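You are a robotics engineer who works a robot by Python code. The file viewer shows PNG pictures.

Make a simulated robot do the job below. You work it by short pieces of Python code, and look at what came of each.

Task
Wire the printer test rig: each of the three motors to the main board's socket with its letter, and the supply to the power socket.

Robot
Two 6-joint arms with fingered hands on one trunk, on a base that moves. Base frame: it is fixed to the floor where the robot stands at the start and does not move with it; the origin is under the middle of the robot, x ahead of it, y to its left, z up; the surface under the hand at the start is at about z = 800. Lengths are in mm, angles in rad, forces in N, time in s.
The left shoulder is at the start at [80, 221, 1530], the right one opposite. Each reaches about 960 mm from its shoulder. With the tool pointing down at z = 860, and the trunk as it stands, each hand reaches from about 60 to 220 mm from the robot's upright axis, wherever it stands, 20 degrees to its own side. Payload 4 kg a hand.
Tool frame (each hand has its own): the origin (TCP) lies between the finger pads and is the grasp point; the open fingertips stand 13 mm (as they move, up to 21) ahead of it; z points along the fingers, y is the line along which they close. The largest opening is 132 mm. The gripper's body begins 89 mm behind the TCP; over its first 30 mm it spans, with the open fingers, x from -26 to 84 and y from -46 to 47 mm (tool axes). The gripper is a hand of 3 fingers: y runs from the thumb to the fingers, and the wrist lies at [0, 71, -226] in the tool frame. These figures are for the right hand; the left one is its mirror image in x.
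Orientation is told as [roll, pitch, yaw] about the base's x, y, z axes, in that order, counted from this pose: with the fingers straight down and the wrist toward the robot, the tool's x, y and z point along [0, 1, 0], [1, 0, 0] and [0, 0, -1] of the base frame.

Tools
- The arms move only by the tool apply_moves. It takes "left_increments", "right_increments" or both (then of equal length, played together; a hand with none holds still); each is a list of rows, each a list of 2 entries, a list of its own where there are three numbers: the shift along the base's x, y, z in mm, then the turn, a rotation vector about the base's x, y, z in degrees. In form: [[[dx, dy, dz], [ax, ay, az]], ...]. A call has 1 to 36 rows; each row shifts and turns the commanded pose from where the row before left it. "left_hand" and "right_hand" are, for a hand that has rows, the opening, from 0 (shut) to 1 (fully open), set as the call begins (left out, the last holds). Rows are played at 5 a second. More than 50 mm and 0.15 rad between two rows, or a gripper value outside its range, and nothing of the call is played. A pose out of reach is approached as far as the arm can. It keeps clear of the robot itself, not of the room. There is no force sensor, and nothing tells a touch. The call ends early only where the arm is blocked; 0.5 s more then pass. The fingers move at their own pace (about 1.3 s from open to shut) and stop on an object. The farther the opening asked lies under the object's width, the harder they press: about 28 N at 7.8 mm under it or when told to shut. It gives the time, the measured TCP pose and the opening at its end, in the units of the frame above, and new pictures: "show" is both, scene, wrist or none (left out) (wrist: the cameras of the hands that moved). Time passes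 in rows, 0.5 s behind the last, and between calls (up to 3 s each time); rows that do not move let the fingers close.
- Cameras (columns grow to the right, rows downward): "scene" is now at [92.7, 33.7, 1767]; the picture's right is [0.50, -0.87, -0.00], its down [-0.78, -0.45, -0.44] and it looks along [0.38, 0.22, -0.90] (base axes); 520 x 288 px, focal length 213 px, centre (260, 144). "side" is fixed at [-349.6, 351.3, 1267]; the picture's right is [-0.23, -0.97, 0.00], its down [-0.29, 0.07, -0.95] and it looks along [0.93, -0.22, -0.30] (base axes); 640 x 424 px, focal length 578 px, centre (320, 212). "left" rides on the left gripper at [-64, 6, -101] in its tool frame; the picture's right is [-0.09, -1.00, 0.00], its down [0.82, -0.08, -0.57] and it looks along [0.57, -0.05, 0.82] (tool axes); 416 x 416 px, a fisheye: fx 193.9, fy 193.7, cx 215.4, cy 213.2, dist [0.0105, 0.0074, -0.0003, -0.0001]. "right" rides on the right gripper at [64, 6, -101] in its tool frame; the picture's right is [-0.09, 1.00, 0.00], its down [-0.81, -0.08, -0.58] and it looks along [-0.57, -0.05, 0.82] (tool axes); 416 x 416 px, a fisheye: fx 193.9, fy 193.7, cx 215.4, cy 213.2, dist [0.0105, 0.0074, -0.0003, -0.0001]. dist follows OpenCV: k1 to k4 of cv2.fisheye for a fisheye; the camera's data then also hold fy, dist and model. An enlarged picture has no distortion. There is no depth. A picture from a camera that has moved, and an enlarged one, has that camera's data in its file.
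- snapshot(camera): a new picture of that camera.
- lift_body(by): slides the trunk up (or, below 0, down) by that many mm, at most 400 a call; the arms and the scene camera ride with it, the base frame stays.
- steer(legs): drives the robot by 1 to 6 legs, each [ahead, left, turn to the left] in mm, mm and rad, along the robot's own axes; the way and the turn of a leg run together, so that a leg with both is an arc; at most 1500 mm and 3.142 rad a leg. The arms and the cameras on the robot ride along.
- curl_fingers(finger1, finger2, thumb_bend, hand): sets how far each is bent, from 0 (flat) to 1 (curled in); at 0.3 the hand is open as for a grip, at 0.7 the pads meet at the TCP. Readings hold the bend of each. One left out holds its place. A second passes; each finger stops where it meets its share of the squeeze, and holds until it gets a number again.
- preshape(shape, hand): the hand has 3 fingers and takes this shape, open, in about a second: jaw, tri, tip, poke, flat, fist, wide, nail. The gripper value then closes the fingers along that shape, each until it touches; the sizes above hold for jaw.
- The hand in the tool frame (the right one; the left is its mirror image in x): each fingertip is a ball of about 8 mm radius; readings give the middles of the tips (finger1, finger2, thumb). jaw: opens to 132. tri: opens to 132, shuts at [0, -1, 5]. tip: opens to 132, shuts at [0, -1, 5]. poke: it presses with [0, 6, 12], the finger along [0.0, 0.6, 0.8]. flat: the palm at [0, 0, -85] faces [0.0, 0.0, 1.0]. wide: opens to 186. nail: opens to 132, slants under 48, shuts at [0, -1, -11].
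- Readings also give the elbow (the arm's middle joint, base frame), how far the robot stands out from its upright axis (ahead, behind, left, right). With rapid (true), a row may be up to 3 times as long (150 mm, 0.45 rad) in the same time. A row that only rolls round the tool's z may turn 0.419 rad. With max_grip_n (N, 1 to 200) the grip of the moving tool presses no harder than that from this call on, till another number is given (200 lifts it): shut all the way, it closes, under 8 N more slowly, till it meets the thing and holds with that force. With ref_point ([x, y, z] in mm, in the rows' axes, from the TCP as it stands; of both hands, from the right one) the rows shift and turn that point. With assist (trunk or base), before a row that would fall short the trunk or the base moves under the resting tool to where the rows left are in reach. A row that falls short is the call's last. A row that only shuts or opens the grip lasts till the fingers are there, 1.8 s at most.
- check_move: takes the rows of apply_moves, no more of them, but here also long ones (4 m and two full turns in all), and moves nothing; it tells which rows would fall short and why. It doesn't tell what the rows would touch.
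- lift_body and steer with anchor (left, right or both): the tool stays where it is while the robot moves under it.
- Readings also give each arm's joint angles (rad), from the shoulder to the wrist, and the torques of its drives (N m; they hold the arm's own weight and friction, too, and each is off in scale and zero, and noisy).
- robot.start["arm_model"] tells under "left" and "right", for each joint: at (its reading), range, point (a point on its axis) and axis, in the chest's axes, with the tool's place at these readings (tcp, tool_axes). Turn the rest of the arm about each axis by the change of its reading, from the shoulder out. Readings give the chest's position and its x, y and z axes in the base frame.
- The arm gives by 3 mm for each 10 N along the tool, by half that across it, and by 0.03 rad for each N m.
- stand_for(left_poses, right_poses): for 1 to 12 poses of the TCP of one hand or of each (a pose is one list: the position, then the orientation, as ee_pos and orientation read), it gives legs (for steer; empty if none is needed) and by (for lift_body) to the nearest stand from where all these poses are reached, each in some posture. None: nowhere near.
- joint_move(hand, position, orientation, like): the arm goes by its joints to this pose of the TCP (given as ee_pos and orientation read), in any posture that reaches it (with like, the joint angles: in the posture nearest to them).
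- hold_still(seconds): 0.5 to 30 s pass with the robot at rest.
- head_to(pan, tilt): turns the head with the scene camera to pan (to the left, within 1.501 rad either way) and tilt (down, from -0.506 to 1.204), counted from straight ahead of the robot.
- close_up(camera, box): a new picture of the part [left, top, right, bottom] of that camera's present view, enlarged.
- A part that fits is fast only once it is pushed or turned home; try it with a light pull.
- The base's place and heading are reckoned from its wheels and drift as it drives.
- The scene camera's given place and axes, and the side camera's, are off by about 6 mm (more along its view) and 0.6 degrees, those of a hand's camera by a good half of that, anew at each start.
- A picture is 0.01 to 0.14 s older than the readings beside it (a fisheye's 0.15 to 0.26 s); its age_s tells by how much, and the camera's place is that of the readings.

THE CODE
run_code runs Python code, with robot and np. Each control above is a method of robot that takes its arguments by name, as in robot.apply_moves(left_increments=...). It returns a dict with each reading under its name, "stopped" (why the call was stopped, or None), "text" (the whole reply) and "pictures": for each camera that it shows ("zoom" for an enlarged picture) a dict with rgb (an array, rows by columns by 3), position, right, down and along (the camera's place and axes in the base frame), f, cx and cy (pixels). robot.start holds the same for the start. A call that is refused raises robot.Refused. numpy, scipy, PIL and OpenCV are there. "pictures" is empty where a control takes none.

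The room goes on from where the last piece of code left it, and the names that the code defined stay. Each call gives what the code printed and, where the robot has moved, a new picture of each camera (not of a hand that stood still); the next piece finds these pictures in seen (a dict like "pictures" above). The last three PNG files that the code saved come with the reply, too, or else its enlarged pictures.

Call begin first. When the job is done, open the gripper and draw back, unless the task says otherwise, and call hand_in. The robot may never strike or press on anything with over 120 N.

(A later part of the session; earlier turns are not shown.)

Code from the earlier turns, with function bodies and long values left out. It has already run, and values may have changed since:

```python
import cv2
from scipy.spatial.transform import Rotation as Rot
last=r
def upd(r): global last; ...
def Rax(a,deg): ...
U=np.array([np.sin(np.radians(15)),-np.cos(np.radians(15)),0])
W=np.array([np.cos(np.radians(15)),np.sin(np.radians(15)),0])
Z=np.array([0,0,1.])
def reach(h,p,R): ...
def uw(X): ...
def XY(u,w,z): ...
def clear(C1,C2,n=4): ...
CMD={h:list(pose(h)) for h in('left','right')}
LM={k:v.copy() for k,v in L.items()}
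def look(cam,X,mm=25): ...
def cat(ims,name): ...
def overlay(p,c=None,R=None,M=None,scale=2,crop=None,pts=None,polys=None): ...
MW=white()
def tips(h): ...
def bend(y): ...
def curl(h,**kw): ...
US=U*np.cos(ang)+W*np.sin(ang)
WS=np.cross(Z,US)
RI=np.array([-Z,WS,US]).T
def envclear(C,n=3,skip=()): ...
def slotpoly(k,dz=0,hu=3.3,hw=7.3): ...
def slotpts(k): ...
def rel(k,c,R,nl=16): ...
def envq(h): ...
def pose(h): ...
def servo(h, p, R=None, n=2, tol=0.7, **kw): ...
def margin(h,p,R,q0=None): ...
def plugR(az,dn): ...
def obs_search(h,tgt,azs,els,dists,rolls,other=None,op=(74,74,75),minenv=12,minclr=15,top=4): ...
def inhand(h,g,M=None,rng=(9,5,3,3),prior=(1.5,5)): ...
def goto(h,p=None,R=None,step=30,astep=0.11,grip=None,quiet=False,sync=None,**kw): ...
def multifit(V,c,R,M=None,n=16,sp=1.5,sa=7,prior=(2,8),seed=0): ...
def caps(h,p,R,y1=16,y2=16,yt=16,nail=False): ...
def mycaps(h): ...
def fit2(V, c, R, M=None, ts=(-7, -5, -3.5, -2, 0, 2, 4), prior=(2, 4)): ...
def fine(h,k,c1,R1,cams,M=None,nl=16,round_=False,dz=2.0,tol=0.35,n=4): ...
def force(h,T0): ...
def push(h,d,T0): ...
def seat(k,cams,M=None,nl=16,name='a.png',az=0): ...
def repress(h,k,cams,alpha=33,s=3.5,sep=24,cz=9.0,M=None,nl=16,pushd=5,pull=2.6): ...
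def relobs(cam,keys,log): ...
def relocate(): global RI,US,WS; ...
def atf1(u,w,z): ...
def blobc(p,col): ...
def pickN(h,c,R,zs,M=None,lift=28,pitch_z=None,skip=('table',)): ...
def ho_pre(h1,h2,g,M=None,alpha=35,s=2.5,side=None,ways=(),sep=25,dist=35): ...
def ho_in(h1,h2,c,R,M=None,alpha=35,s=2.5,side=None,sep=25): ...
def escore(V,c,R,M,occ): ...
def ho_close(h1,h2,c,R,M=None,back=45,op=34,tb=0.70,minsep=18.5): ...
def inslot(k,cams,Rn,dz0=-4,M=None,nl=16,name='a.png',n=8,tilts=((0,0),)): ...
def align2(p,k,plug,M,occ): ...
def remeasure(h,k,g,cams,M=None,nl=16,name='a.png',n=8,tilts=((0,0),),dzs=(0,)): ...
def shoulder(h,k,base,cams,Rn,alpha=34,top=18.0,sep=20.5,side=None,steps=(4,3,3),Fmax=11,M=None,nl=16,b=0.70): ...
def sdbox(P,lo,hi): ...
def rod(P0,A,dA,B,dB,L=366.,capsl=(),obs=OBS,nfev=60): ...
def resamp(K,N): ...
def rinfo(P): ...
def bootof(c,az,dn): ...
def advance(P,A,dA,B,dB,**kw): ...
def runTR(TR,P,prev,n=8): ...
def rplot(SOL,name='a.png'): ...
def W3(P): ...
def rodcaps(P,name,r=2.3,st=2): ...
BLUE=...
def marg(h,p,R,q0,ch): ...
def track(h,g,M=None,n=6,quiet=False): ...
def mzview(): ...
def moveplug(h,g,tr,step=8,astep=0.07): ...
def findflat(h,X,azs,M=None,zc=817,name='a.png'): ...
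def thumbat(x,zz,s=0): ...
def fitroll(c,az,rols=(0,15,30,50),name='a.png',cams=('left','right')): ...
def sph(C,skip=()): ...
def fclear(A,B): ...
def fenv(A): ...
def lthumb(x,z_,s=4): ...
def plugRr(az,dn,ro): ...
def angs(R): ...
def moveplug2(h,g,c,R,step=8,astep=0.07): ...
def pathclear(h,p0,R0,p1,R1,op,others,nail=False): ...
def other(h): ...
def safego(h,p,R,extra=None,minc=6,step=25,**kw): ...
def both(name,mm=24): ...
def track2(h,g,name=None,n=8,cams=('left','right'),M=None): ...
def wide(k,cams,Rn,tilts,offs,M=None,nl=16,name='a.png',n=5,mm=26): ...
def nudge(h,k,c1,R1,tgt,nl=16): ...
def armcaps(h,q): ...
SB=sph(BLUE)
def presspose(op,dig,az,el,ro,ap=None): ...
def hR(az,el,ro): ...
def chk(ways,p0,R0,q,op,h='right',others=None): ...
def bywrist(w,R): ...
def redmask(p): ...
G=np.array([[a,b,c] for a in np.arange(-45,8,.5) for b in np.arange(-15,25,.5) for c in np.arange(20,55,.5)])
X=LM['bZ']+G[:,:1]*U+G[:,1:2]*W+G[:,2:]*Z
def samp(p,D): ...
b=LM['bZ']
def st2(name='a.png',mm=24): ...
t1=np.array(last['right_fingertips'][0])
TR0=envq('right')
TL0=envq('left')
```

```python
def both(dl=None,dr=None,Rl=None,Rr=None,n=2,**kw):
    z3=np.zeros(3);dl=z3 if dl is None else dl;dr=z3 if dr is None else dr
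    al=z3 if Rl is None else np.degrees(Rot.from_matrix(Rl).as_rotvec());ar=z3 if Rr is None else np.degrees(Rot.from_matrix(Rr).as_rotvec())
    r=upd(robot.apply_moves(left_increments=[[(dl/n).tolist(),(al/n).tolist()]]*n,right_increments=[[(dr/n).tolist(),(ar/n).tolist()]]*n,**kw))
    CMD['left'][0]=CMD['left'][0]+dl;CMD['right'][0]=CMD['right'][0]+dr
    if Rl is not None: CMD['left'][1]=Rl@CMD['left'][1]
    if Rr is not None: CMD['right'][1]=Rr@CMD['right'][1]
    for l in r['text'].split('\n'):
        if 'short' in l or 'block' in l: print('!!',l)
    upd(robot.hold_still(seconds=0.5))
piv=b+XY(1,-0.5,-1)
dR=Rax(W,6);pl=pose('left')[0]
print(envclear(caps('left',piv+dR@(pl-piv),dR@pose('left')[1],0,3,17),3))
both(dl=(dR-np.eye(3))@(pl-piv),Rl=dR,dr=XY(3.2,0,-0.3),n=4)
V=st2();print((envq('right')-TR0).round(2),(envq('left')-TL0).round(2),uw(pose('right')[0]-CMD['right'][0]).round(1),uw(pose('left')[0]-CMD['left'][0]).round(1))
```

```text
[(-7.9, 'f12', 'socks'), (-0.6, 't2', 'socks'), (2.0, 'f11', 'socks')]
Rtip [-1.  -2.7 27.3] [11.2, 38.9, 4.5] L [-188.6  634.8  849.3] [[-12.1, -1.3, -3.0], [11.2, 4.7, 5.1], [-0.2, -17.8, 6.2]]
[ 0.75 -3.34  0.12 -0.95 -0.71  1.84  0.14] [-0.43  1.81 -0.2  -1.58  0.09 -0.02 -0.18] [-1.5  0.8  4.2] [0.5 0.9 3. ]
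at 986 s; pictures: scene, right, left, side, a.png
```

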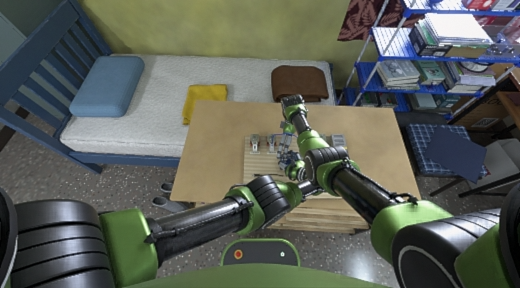

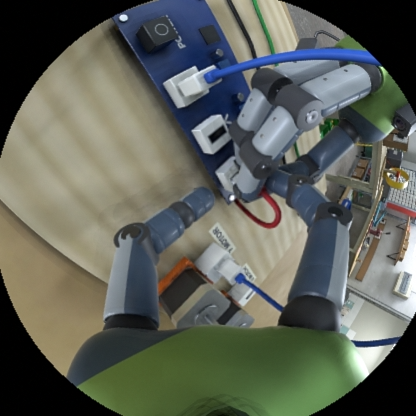

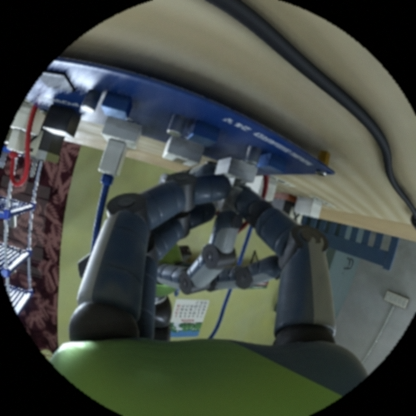

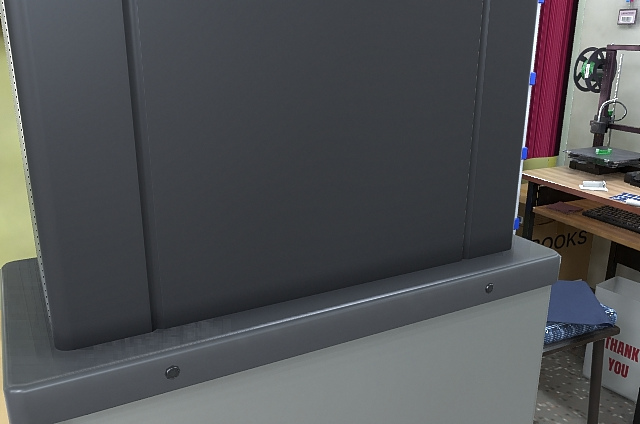

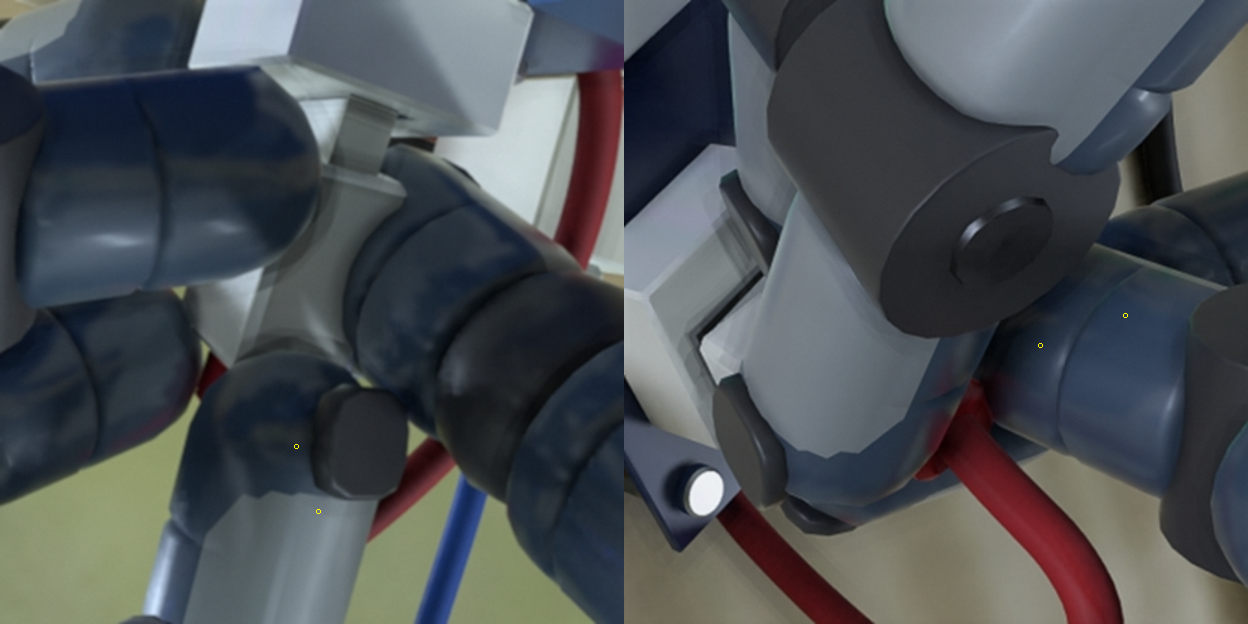

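```python
def fitin(k,cams,Rn,tilts,dzs=(-1.5,),off=(1.5,-0.8),name='a.png',n=4,M=None,nl=16):
    M=M or MW;V=[look(cam,LM[k]+13*Z,22) for cam in cams];best=[]
    for tu,tw in tilts:
      for dz in dzs:
        R0=Rax(WS,-tu)@Rax(US,tw)@Rn;c0=LM[k]+XY(off[0],off[1],dz)-nl*R0[:,0]
        best.append(multifit(V,c0,R0,M,n=n,sp=0.5,sa=3,prior=(1.2,6)))
    best.sort(key=lambda r:-r[2][-1])
    for r in best[:3]: print(rel(k,r[0],r[1],nl),r[2])
    c1,R1,qf=best[0]
    cat([overlay(v,c1,R1,M,scale=1.5,polys=[slotpoly(k) if k not in('sup','bP') else slotpts(k)[0]]) for v in V],name)
    return c1,R1
print(rel('bZ',b,Rax(WS,-5)@Rax(US,-10)@RI))
c1,R1=fitin('bZ',['left','right'],RI,[(0,-10),(0,-18),(-5,-10),(-5,-18),(3,-22)])
```

```text
tip du 1.37 dw -2.78 dz -15.70 | tilt u 4.9 w -9.9 yaw -0.9
tip du 1.77 dw 1.69 dz -1.44 | tilt u -2.7 w -14.4 yaw -10.9 (35, 0.96, 0.63, 0.51)
tip du 2.11 dw 1.58 dz -1.39 | tilt u -0.9 w -15.5 yaw -13.5 (38, 0.84, 0.61, 0.51)
tip du 1.83 dw 1.82 dz -1.42 | tilt u -0.0 w -14.3 yaw -9.8 (32, 0.53, 0.75, 0.5)
at 986 s; pictures: a.png
```

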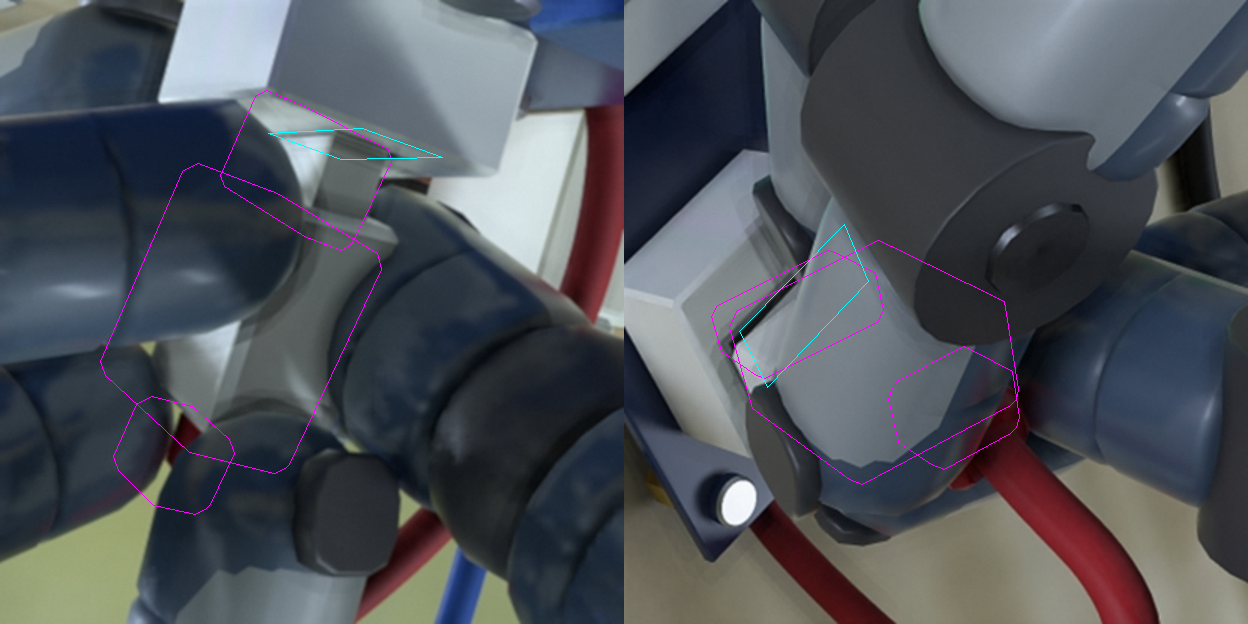

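```python
def st3(name='a.png',mm=22):
    print('Rtip',uw(tips('right')[0]-b).round(1),last['right_fingertips'][0],'L',uw(pose('left')[0]).round(1),last['left_fingertips'],'lagR',uw(pose('right')[0]-CMD['right'][0]).round(1),'lagL',uw(pose('left')[0]-CMD['left'][0]).round(1),(envq('right')-TR0).round(1))
    V=[look(cam,b+XY(0,0,13),mm) for cam in('left','right')]
    cat([overlay(v,scale=1.5) for v in V],name);return V
both(dr=XY(-0.5,-2.5,0),dl=XY(-0.3,-0.6,0));V=st3('b.png')
both(dr=XY(-0.3,-2,0),dl=XY(0,-0.4,0));V=st3('a.png')
```

```text
Rtip [ 0.5 -7.3 23.1] [12.0, 40.5, 4.8] L [-188.4  634.8  849.3] [[-12.1, -1.3, -3.0], [11.5, 4.3, 3.2], [-0.3, -17.7, 6.9]] lagR [ 0.3  0.6 -0.5] lagL [1.  1.6 2.9] [-0.6  0.7  0.   0.2  0.4  0.5  0.3]
Rtip [-0.3 -9.  22.7] [11.8, 39.9, 4.9] L [-188.4  635.   849.1] [[-12.1, -1.3, -3.0], [12.3, 4.7, 3.8], [-0.3, -17.7, 6.9]] lagR [-0.2  0.4 -0.5] lagL [1.  2.2 2.7] [-0.8 -0.3  0.1 -0.7  0.5  0.2  0.3]
at 989 s; pictures: scene, right, side, b.png, a.png
```

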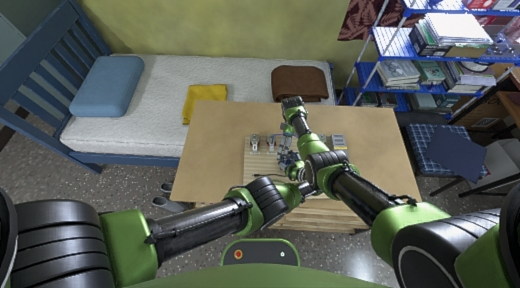

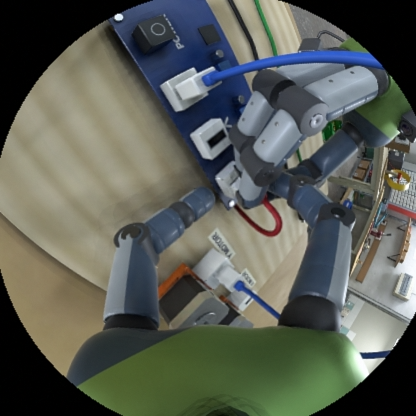

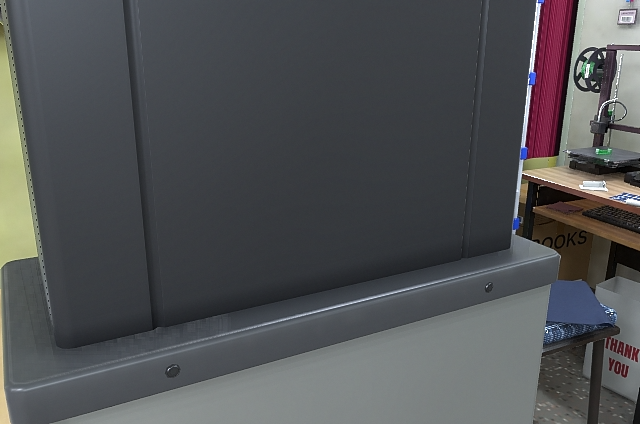

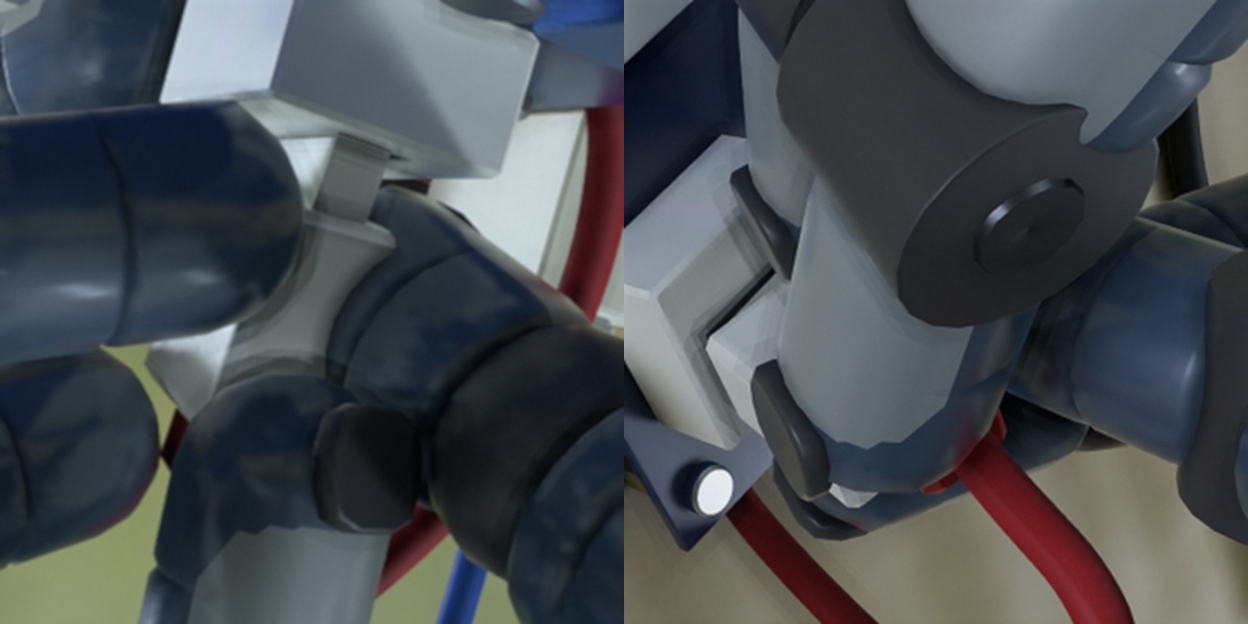

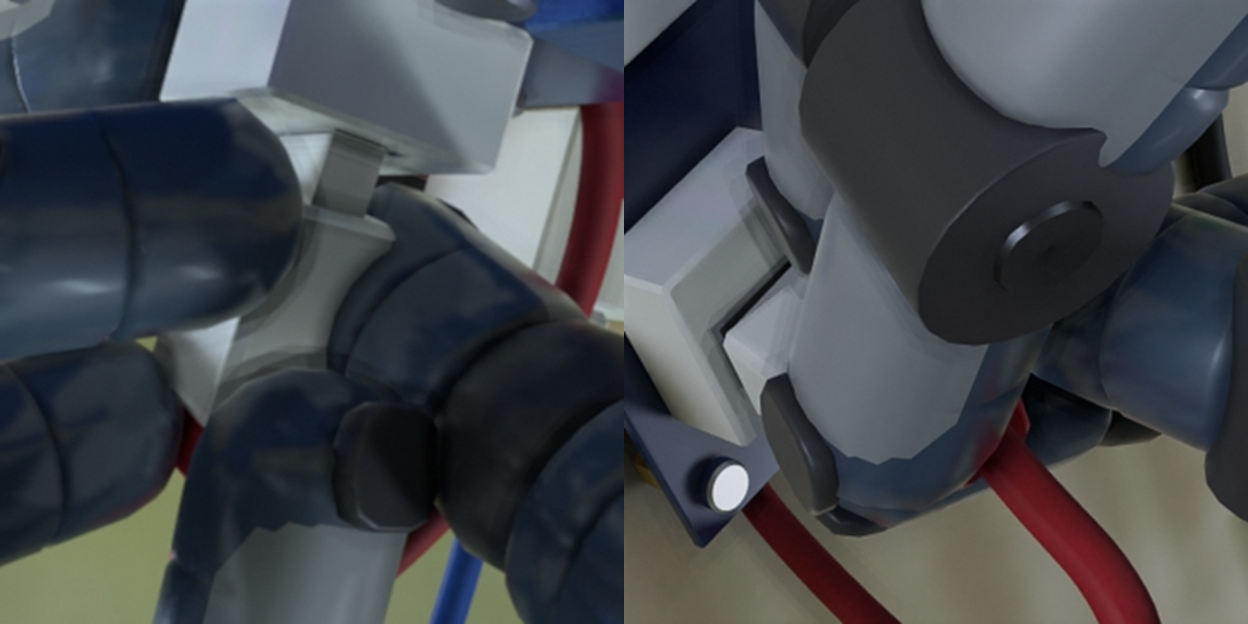

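```python
goto('right',CMD['right'][0]+XY(0,-1.5,7),step=4,quiet=True,sync=False)
curl('right',thumb_bend=bend(22))
goto('right',CMD['right'][0]+XY(0,0,30),step=8,quiet=True,sync=False)
goto('right',CMD['right'][0]+XY(0,22,0),step=8,quiet=True,sync=False)
print('L tips',[uw(t-b).round(1) for t in tips('left')],'R',[uw(t-b).round(1) for t in tips('right')])
def redcurve(cams=('left','right'),name='b.png'):
    global X,G
    Vs=[look(cam,b+XY(-10,8,30),34) for cam in cams]
    Ds=[cv2.distanceTransform(redmask(v),cv2.DIST_L2,5) for v in Vs]
    G=np.array([[a,bb,c] for a in np.arange(-45,12,.5) for bb in np.arange(-15,35,.5) for c in np.arange(20,55,1.)])
    X=b+G[:,:1]*U+G[:,1:2]*W+G[:,2:]*Z
    s=np.minimum(samp(Vs[0],Ds[0]),samp(Vs[1],Ds[1]));S_=G[s>1.4]
    for z in np.arange(24,50,3):
        k=S_[np.abs(S_[:,2]-z)<.3]
        if len(k):
            a=k[k[:,0]>k[:,0].max()-2.5];bb=k[k[:,0]<k[:,0].min()+2.5];print(z,a.mean(0).round(1),bb.mean(0).round(1),len(k))
    cat([overlay(v,scale=1.5) for v in Vs],name)
redcurve()
c1,R1=fitin('bZ',['left','right'],RI,[(0,-10),(0,-18),(-5,-14),(4,-14),(3,-22)])
```

```text
right tips [[12.1, 38.0, 4.4], [-11.2, 74.2, 4.4], [-0.1, -24.1, 3.9]] [0.52, 0.29, 0.61]
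L tips [array([13.4, -4.3,  7.6]), array([ 9.6, 14.1, 25.6]), array([-7.5,  3.6,  9.3])] R [array([ 0.7, 12.3, 58.9]), array([-33.2,  -3.7,  78.5]), array([11.7, 61.7, 19.4])]
27 [-7. 26. 27.] [-25.8  17.2  27. ] 7
30 [-1.2 10.2 30. ] [-24.   17.9  30. ] 11
33 [-1.9 11.4 33. ] [-21.8  18.   33. ] 16
36 [-2.8 12.5 36. ] [-19.   17.8  36. ] 21
39 [-3.8 13.5 39. ] [-15.8  17.6  39. ] 28
42 [-6.2 15.5 42. ] [-12.4  18.4  42. ] 26
tip du 1.68 dw 2.95 dz -2.67 | tilt u 3.2 w -11.8 yaw -6.4 (84, 0.57, 0.74, 0.62)
tip du 1.56 dw 2.61 dz -2.79 | tilt u 3.0 w -12.3 yaw -2.9 (83, 0.42, 0.75, 0.6)
tip du -0.54 dw 4.57 dz -2.86 | tilt u -1.8 w -7.7 yaw -1.9 (85, 0.93, 0.59, 0.55)
at 995 s; pictures: scene, right, side, b.png, a.png
```

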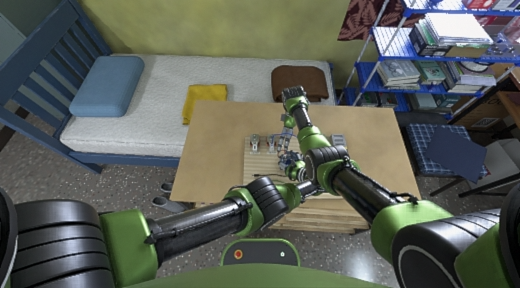

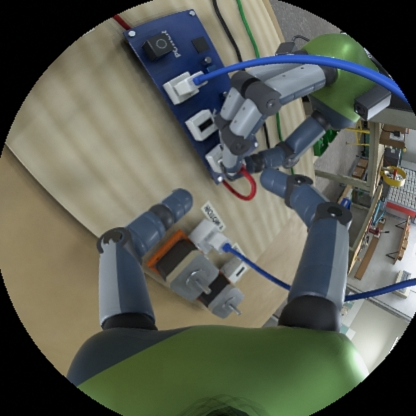

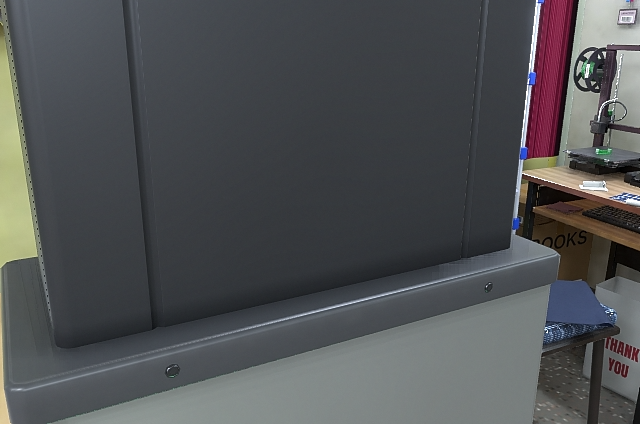

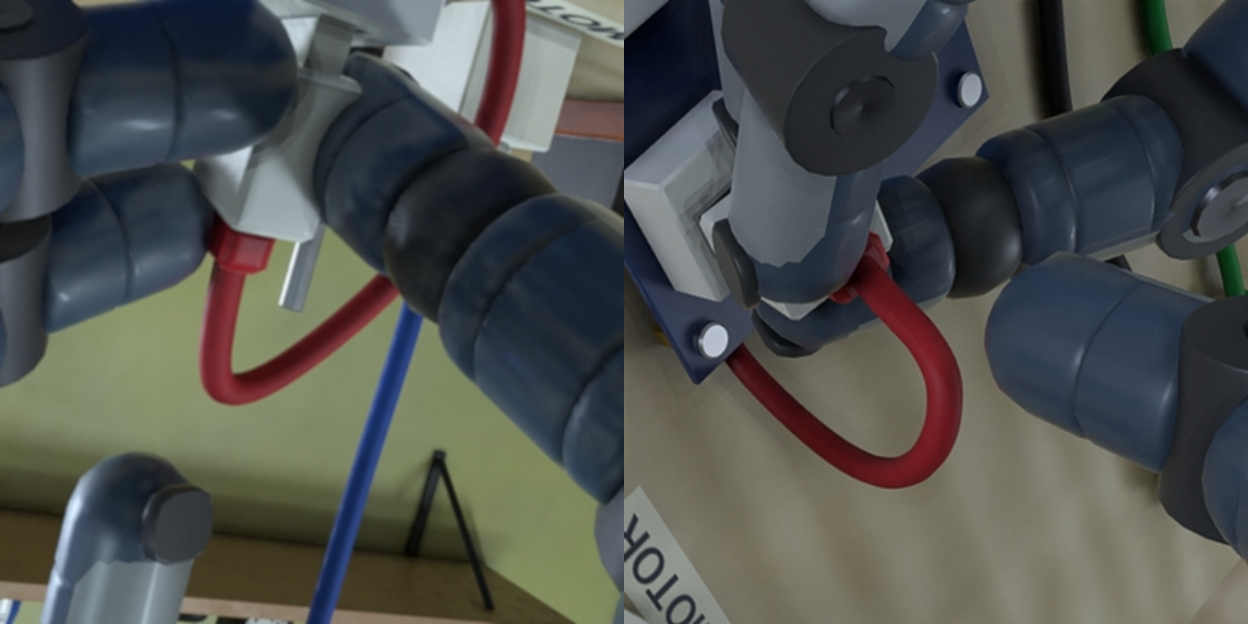

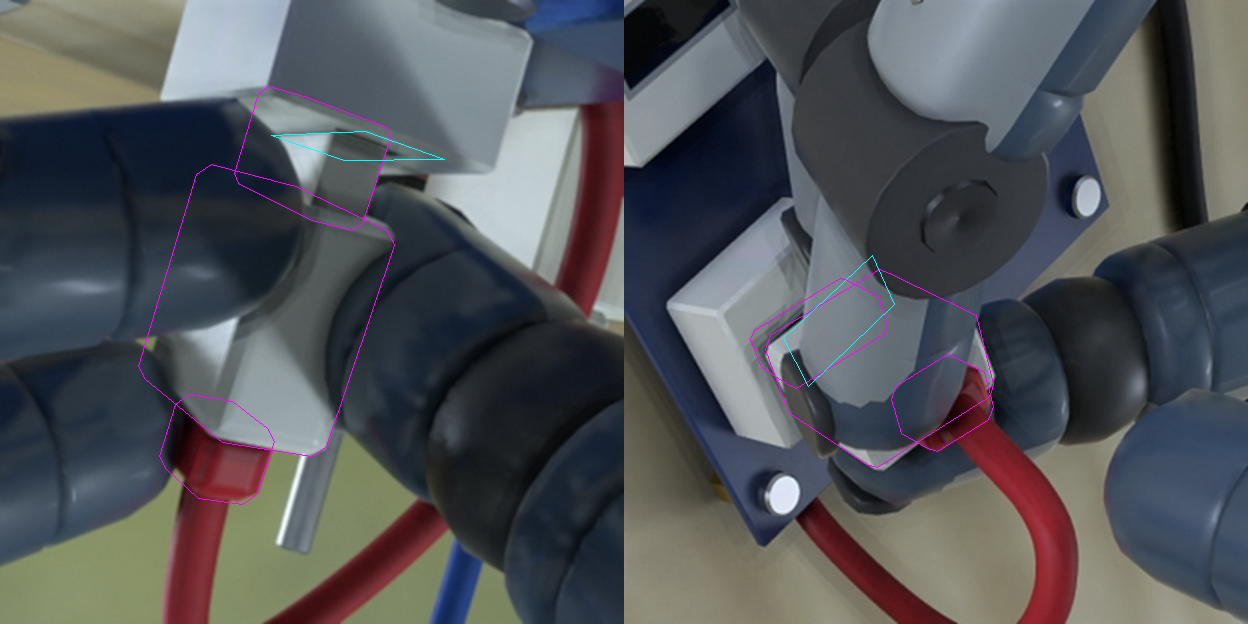

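```python
RED=[('r0',b+XY(0,9,27),b+XY(-4,13.5,39),2.3),('r1',b+XY(-4,13.5,39),b+XY(-10,17,43),2.3),('r2',b+XY(-10,17,43),b+XY(-26,18,27),2.5),('r3',b+XY(-26,18,27),b+XY(-32,15,0),4.)]
curl('right',thumb_bend=bend(6))
t1=np.array([12,38.5,4.6]);Rr=pose('right')[1]
def tipto(u,w,z,sv=True,**kw):
    p=b+XY(u,w,z)-pose('right')[1]@t1
    print(margin('right',p,Rr)[0],clear(caps('right',p,Rr,38.5,74,8),mycaps('left')+RED+BLUE,3),envclear(caps('right',p,Rr,38.5,74,8),1))
    (servo if sv else goto)('right',p,None,**kw)
tipto(0,29,56,sv=False,step=8)
tipto(-1,27.5,27,step=6)
TR0=envq('right');V=st3()
```

```text
right tips [[12.1, 39.0, 4.8], [-11.2, 74.2, 4.4], [0.1, -8.0, 4.8]] [0.51, 0.29, 0.71]
0.43 [(9.5, 'f12', 'r2'), (9.7, 'f12', 'r1'), (12.7, 'f12', 'r0')] [(32.8, 't2', 'mY')]
right at uw [-195.8  693.8  868.1] err [-0.6 -0.4  0.9] [ 0.1 -0.2  0.1] q [-0.16  0.72  0.    0.6  -0.11 -1.35 -2.58]
-1 [(0.3, 'f12', 'f22'), (6.9, 'f12', 'r0'), (7.3, 'f12', 'r1')] [(10.1, 't2', 'base')]
!! ['right hand out of reach, approached as far as the arm can: row 5 (row 5: the arm is stretched; short by 7.0 mm and 0.0 rad)']
right at uw [-197.1  694.9  843.5] err [-1.6  1.8  6.2] [ 0.2 -0.1  0.1] q [-0.16  0.91  0.    0.16 -0.12 -1.1  -2.55]
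right servo at [-197.1  694.9  843.5] err [-1.   2.3  5.3] q [-0.16  0.91  0.    0.16 -0.12 -1.1  -2.55]
Rtip [-2.1 29.3 32.5] [12.1, 39.0, 4.8] L [-188.1  634.8  849.1] [[-12.1, -1.3, -3.0], [12.3, 4.7, 3.8], [-0.3, -17.7, 6.9]] lagR [0. 0. 0.] lagL [1.3 2.  2.7] [0. 0. 0. 0. 0. 0. 0.]
at 1000 s; pictures: scene, right, side, a.png
```

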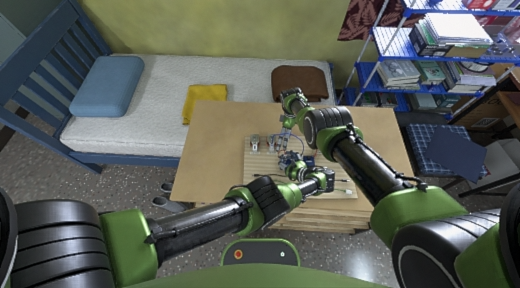

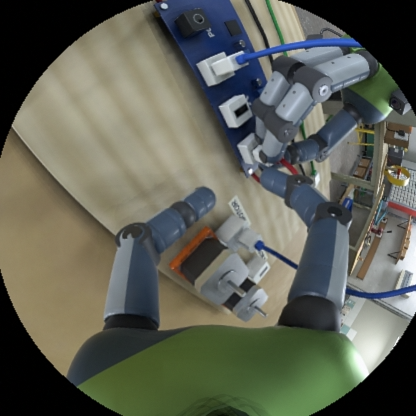

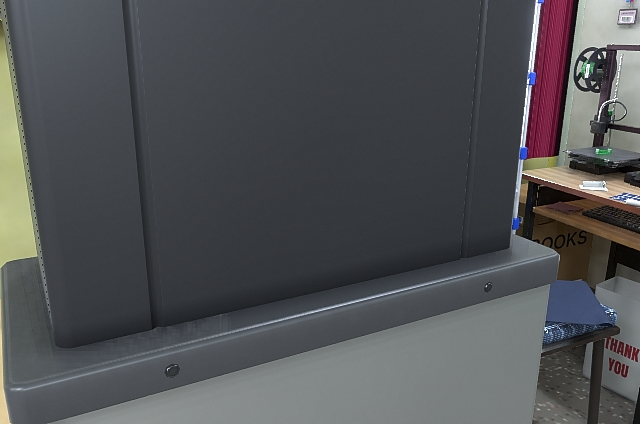

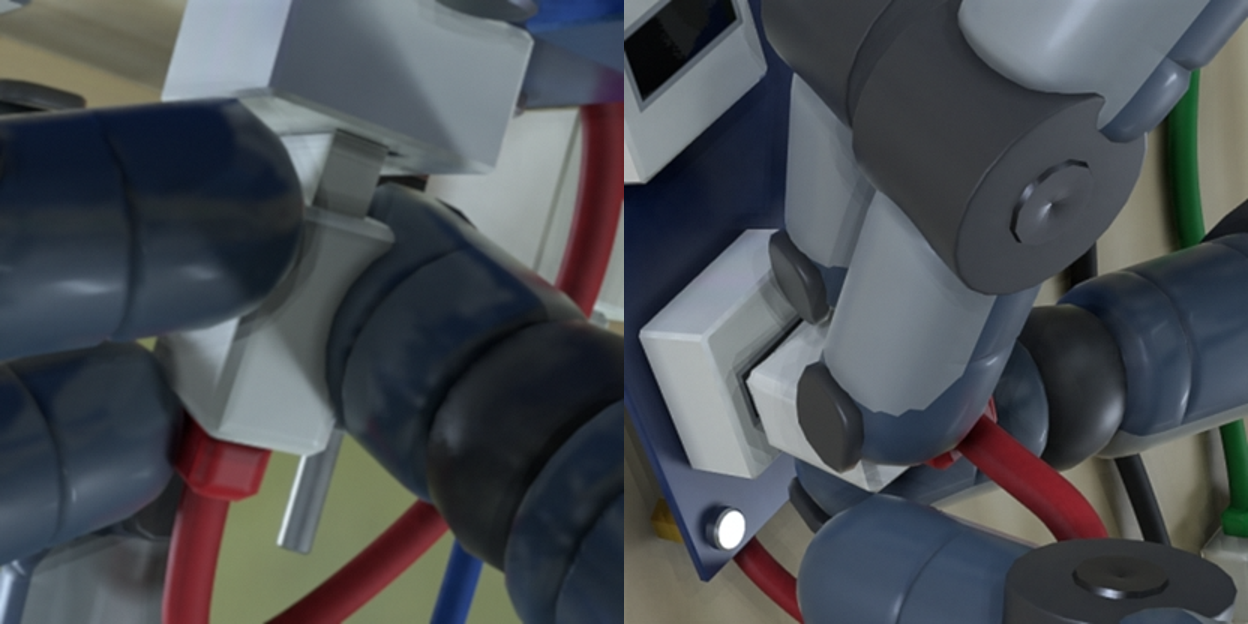

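```python
SL=sph(mycaps('left'),skip=('f22',));SR=sph(RED);LA=armcaps('left',last['left_joint angles'])+mycaps('left')[-3:];SLA=sph(LA)
o6=[];qn=np.array(last['right_joint angles'])+[0,-.2,0,.4,0,0,0]
for az in (45,55,65,76):
  for el in (51,54,57,60):
    for ro in (-95,-80,-65):
        R=hR(az,el,ro);r_=[]
        for tg in [(-1,27,26),(0,12,30),(0,12,22)]:
            p=b+XY(*tg)-R@t1;C=caps('right',p,R,38.5,74,8);A=sph(C);m,q=margin('right',p,R,qn)
            r_.append([fenv(A),fclear(sph(C,skip=('f12',)),SL),fclear(A,SB),fclear(sph(armcaps('right',q)),SLA),fclear(sph(armcaps('right',q)),SB),m,q[3]])
        o6.append(((az,el,ro),np.min(r_,0).round(2)))
for o in o6:
    v=o[1]
    if v[0]>6 and v[2]>10 and v[3]>15 and v[5]>0.2 and v[6]>0.45: print(o)
```

```text
at 1000 s; pictures: none, as the robot has not moved
```

```python
for o in o6:
    if o[1][5]>0: print(o[0],o[1].tolist())
```

```text
(45, 51, -95) [6.64, 6.04, 29.21, -7.07, 41.32, 0.63, 0.74]
(45, 51, -80) [5.01, 7.31, 20.83, -1.74, 41.81, 0.56, 0.65]
(45, 51, -65) [5.42, 8.42, 11.07, 7.41, 43.32, 0.45, 0.53]
(45, 54, -95) [8.54, 6.54, 28.84, -13.45, 35.81, 0.65, 0.83]
(45, 54, -80) [7.01, 7.78, 18.4, -10.19, 37.2, 0.55, 0.76]
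(45, 54, -65) [7.4, 8.8, 7.3, -3.8, 37.05, 0.43, 0.66]
(45, 57, -95) [10.36, 7.03, 26.67, -17.91, 29.09, 0.65, 0.91]
(45, 57, -80) [9.1, 8.21, 14.74, -16.43, 30.56, 0.54, 0.84]
(45, 57, -65) [9.46, 9.2, 3.29, -12.28, 30.58, 0.42, 0.76]
(45, 60, -95) [10.35, 7.5, 22.86, -21.45, 22.31, 0.66, 0.98]
(45, 60, -80) [10.35, 8.66, 10.74, -20.89, 23.85, 0.54, 0.92]
(45, 60, -65) [10.35, 9.61, -0.51, -18.65, 24.04, 0.41, 0.84]
(55, 51, -95) [6.64, 7.25, 30.81, -0.9, 39.73, 0.48, 0.61]
(55, 51, -80) [5.01, 8.56, 23.67, 7.32, 40.93, 0.46, 0.49]
(55, 54, -95) [8.54, 7.51, 30.65, -11.05, 36.78, 0.5, 0.73]
(55, 54, -80) [7.01, 8.8, 23.53, -5.69, 37.45, 0.6, 0.65]
(55, 54, -65) [7.4, 9.95, 16.63, 3.58, 39.28, 0.49, 0.52]
(55, 57, -95) [10.36, 7.79, 30.56, -18.27, 32.1, 0.52, 0.83]
(55, 57, -80) [9.1, 9.07, 23.46, -15.15, 34.14, 0.59, 0.76]
(55, 57, -65) [9.46, 10.2, 12.19, -8.86, 35.56, 0.49, 0.67]
(55, 60, -95) [10.35, 8.11, 26.97, -23.05, 24.8, 0.54, 0.91]
(55, 60, -80) [10.35, 9.37, 21.08, -21.87, 26.9, 0.59, 0.85]
(55, 60, -65) [10.35, 10.47, 7.54, -18.02, 28.25, 0.48, 0.77]
(65, 51, -95) [6.64, 8.39, 30.96, 7.45, 39.97, 0.33, 0.46]
(65, 51, -80) [5.01, 9.74, 24.97, 18.37, 42.1, 0.18, 0.21]
(65, 54, -95) [8.54, 8.49, 30.83, -7.17, 36.39, 0.35, 0.64]
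(65, 54, -80) [7.01, 9.83, 25.09, -0.22, 37.33, 0.5, 0.54]
(65, 54, -65) [7.4, 11.08, 19.0, 11.73, 39.43, 0.3, 0.34]
(65, 57, -95) [10.36, 8.61, 30.74, -17.44, 32.49, 0.37, 0.76]
(65, 57, -80) [9.1, 9.95, 25.29, -13.18, 34.27, 0.62, 0.69]
(65, 57, -65) [9.46, 11.18, 19.13, -5.26, 35.25, 0.54, 0.58]
(65, 60, -95) [10.35, 8.77, 27.14, -24.36, 25.03, 0.39, 0.86]
(65, 60, -80) [10.35, 10.1, 25.46, -22.32, 27.33, 0.63, 0.8]
(65, 60, -65) [10.35, 11.31, 18.53, -17.29, 29.28, 0.54, 0.71]
(76, 54, -95) [8.54, 9.61, 28.05, -3.06, 35.26, 0.19, 0.54]
(76, 54, -80) [7.01, 10.96, 24.7, 4.72, 36.59, 0.37, 0.41]
(76, 57, -95) [10.36, 8.82, 28.02, -16.58, 29.96, 0.2, 0.69]
(76, 57, -80) [9.1, 10.91, 24.97, -11.85, 32.41, 0.46, 0.62]
(76, 57, -65) [9.46, 12.21, 20.61, -2.99, 34.65, 0.46, 0.49]
(76, 60, -95) [10.35, 7.08, 24.48, -25.64, 22.71, 0.22, 0.81]
(76, 60, -80) [10.35, 10.89, 24.81, -23.28, 25.1, 0.47, 0.75]
(76, 60, -65) [10.35, 12.17, 21.01, -17.74, 27.26, 0.6, 0.66]
at 1000 s; pictures: none, as the robot has not moved
```

```python
def tippose(u,w,z,q3=0.5,az=72,ro=-80):
    best=None
    for el in np.arange(46,60,0.5):
        R=hR(az,el,ro);p=b+XY(u,w,z)-R@t1;m,q=margin('right',p,R,qn)
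        if m>0 and (best is None or abs(q[3]-q3)<best[0]): best=(abs(q[3]-q3),el,p,R,q)
    _,el,p,R,q=best;C=caps('right',p,R,38.5,74,8)
    print((u,w,z),'el',el,'q3',q[3].round(2),'arm',round(fclear(sph(armcaps('right',q)),SLA)),envclear(C,1),clear(C,mycaps('left')+RED+BLUE,2),reach('right',p,R)[0])
    return p,R
P0=tippose(-1,27.5,26.5);P1=tippose(0,21,27);P2=tippose(0,12,30);P3=tippose(0,12,24)
goto('right',P0[0]+3*Z,P0[1],step=4,astep=0.03,sync=False)
servo('right',*P0,step=3);V=st3()
```

```text
(-1, 27.5, 26.5) el 54.5 q3 0.49 arm 33 [(11.9, 't2', 'base')] [(0.4, 'f12', 'f22'), (7.1, 'f12', 'r0')] True
(0, 21, 27) el 53.0 q3 0.5 arm 31 [(11.3, 't2', 'base')] [(-4.6, 'f12', 'f22'), (0.9, 'f12', 'r0')] True
(0, 12, 30) el 50.5 q3 0.49 arm 32 [(12.7, 't2', 'base')] [(-8.4, 'f12', 'r0'), (-5.3, 'f12', 'r1')] True
(0, 12, 24) el 51.5 q3 0.5 arm 28 [(7.3, 't2', 'base')] [(-6.5, 'f12', 'r0'), (-6.2, 'f12', 'f22')] True
right at uw [-191.4  691.1  842.3] err [ 1.8 -2.4 -0.4] [-0.1 -0.2  0. ] q [-0.16  0.66  0.    0.65 -0.14 -1.3  -2.5 ]
right at uw [-192.9  692.8  840.5] err [ 1.8 -2.8  1. ] [-0.1 -0.2  0. ] q [-0.16  0.68  0.    0.6  -0.14 -1.27 -2.49]
right at uw [-194.2  692.9  838. ] err [ 0.8 -3.2 -0.9] [ 0.  -0.3  0.1] q [-0.16  0.69  0.    0.58 -0.14 -1.26 -2.49]
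right servo at [-194.2  692.9  838. ] err [-0.9 -0.6 -1.7] q [-0.16  0.69  0.    0.58 -0.14 -1.26 -2.49]
Rtip [-2.  26.3 24.8] [12.1, 39.0, 4.8] L [-188.1  634.7  849.1] [[-12.1, -1.3, -3.0], [12.3, 4.7, 3.8], [-0.3, -17.7, 6.9]] lagR [ 0.8 -3.2 -0.9] lagL [1.2 1.9 2.7] [ 0.1 -2.  -0.5  0.4 -0.   0.  -0. ]
at 1005 s; pictures: scene, right, side, a.png
```

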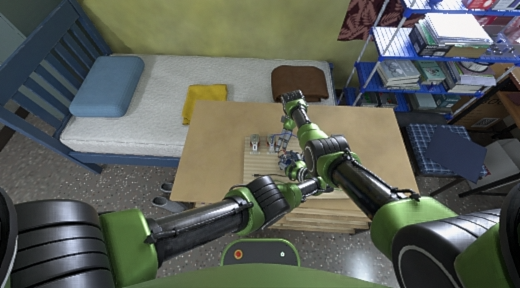

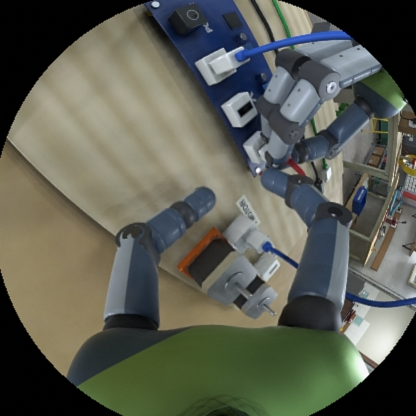

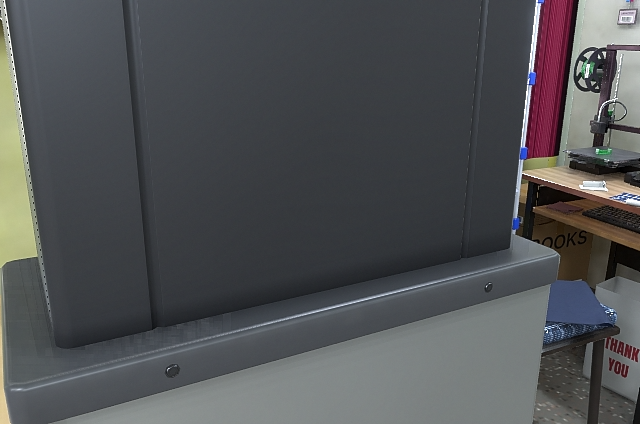

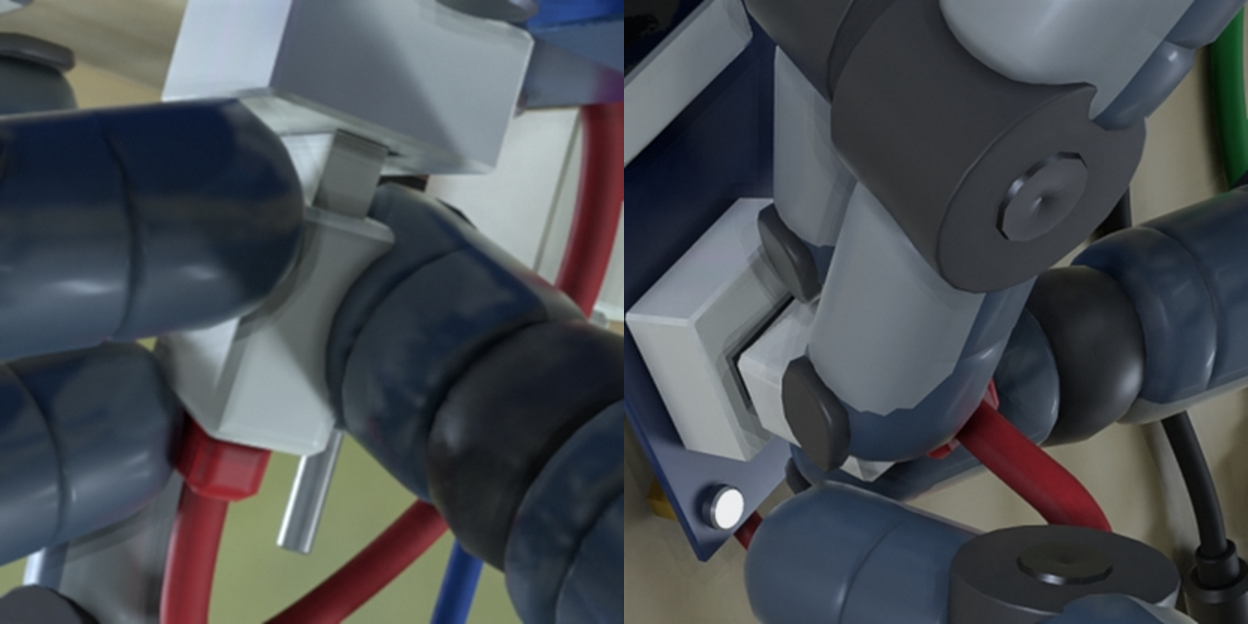

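```python
goto('right',CMD['right'][0]+XY(0.5,-1.5,1.5),quiet=True,sync=False)
curl('left',finger2=bend(19))
V=st3();print('L tips',[uw(t-b).round(1) for t in tips('left')])
c1,R1=fitin('bZ',['left','right'],RI,[(0,-12),(4,-18),(8,-14)],name='b.png')
```

```text
left tips [[-12.1, -1.3, -3.0], [12.2, 19.5, 4.7], [0.6, -18.7, 5.6]] [0.76, 0.63, 0.67]
Rtip [-1.3 26.4 26.8] [12.1, 39.0, 4.8] L [-187.5  634.3  848.2] [[-12.1, -1.3, -3.0], [12.2, 19.5, 4.7], [0.6, -18.7, 5.6]] lagR [ 0.9 -1.7 -0.4] lagL [1.9 1.5 1.8] [-0.1 -1.2 -0.1  0.2 -0.   0.1 -0. ]
L tips [array([14.2, -4.8,  6.7]), array([23.8, 19.2, 27. ]), array([-7.8,  2. ,  9.5])]
tip du 0.44 dw 1.82 dz -2.54 | tilt u -2.4 w -13.3 yaw 0.5 (121, 0.81, 0.64, 0.62)
tip du 1.75 dw 2.44 dz -2.70 | tilt u 0.4 w -11.7 yaw 0.8 (129, 0.66, 0.67, 0.61)
tip du 2.02 dw 2.87 dz -3.35 | tilt u 4.3 w -7.9 yaw -0.4 (135, 0.93, 0.57, 0.54)
at 1007 s; pictures: scene, side, a.png, b.png
```

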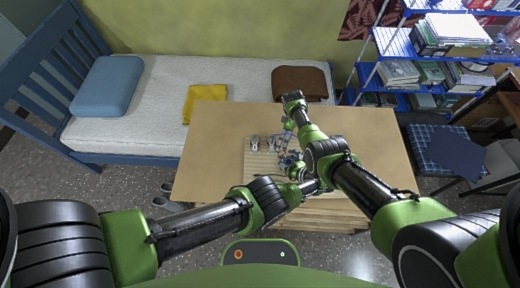

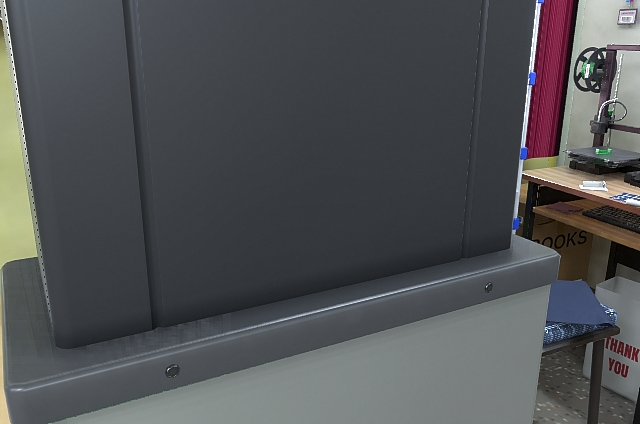

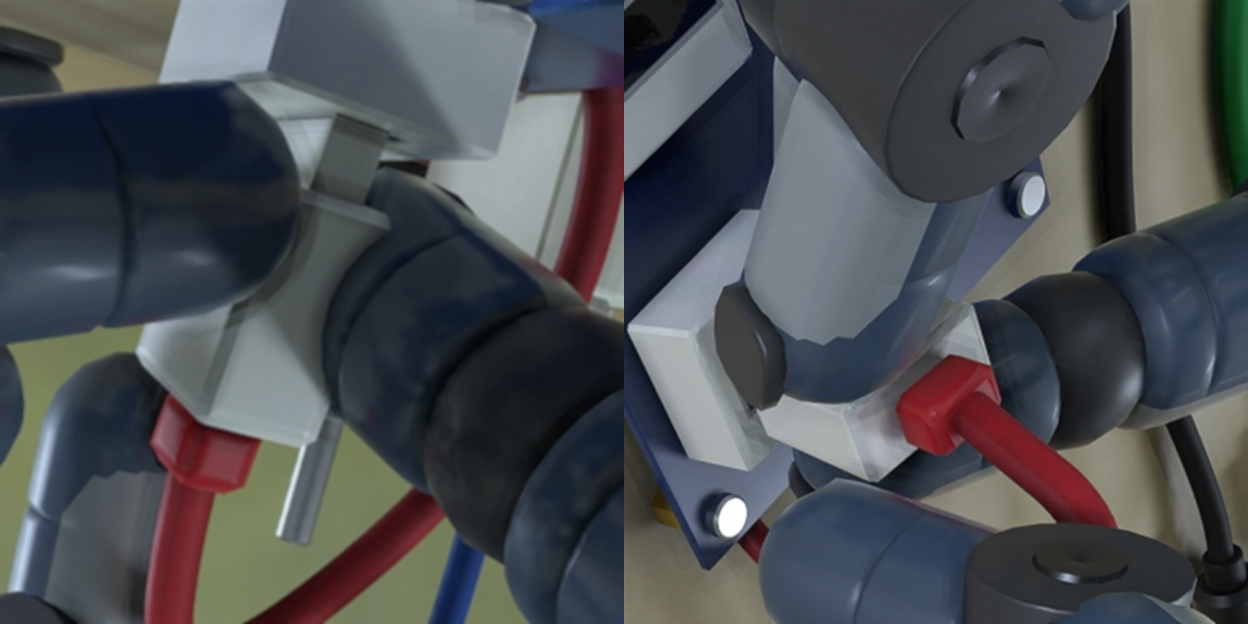

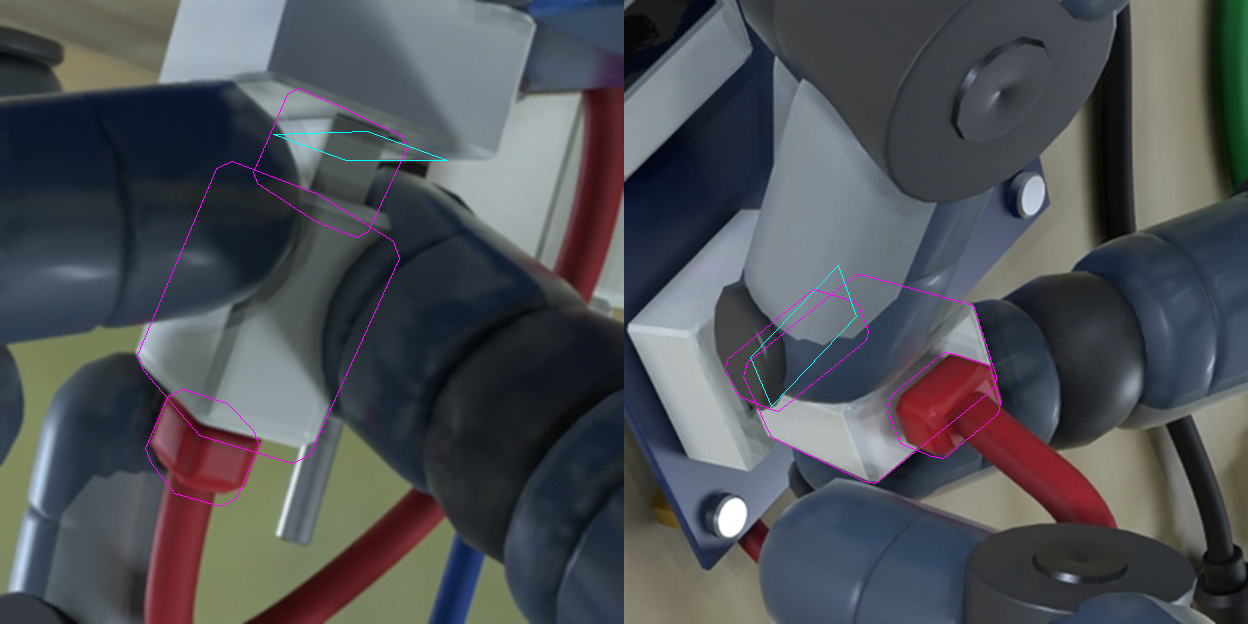

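```python
tipcmd=np.array([-1.3,26.4,26.8]);elc=54.5
def tipmove(du,dw,dz,del_=0,n=2,**kw):
    global tipcmd,elc
    R0=hR(72,elc,-80);elc+=del_;R1_=hR(72,elc,-80);tipcmd=tipcmd+[du,dw,dz]
    both(dr=XY(du,dw,dz)-(R1_-R0)@t1,Rr=R1_@R0.T,n=n,**kw)
    print('cmd',tipcmd.round(1),'q3',last['right_joint angles'][3])
tipmove(1,-4.5,0,-1.2);TR0=envq('right');V=st3('b.png')
tipmove(0,-3,0,-0.8);V=st3('a.png')
```

```text
cmd [-0.3 21.9 26.8] q3 0.604
Rtip [-0.9 21.5 27.5] [12.1, 39.0, 4.8] L [-187.5  634.3  848.3] [[-12.1, -1.3, -3.0], [12.0, 17.7, 5.0], [0.6, -18.7, 5.6]] lagR [ 0.3 -2.1  0.3] lagL [1.9 1.4 1.9] [0. 0. 0. 0. 0. 0. 0.]
cmd [-0.3 18.9 26.8] q3 0.581
Rtip [-0.7 16.6 29.4] [12.4, 40.2, 4.1] L [-187.4  633.8  848.2] [[-12.1, -1.3, -3.0], [12.0, 17.7, 5.0], [-0.2, -16.8, 6.3]] lagR [ 0.5 -3.5  0.7] lagL [2.  1.  1.8] [-0.6 -0.4  0.2 -1.2  0.1 -0.3  0.1]
at 1010 s; pictures: scene, right, side, b.png, a.png
```

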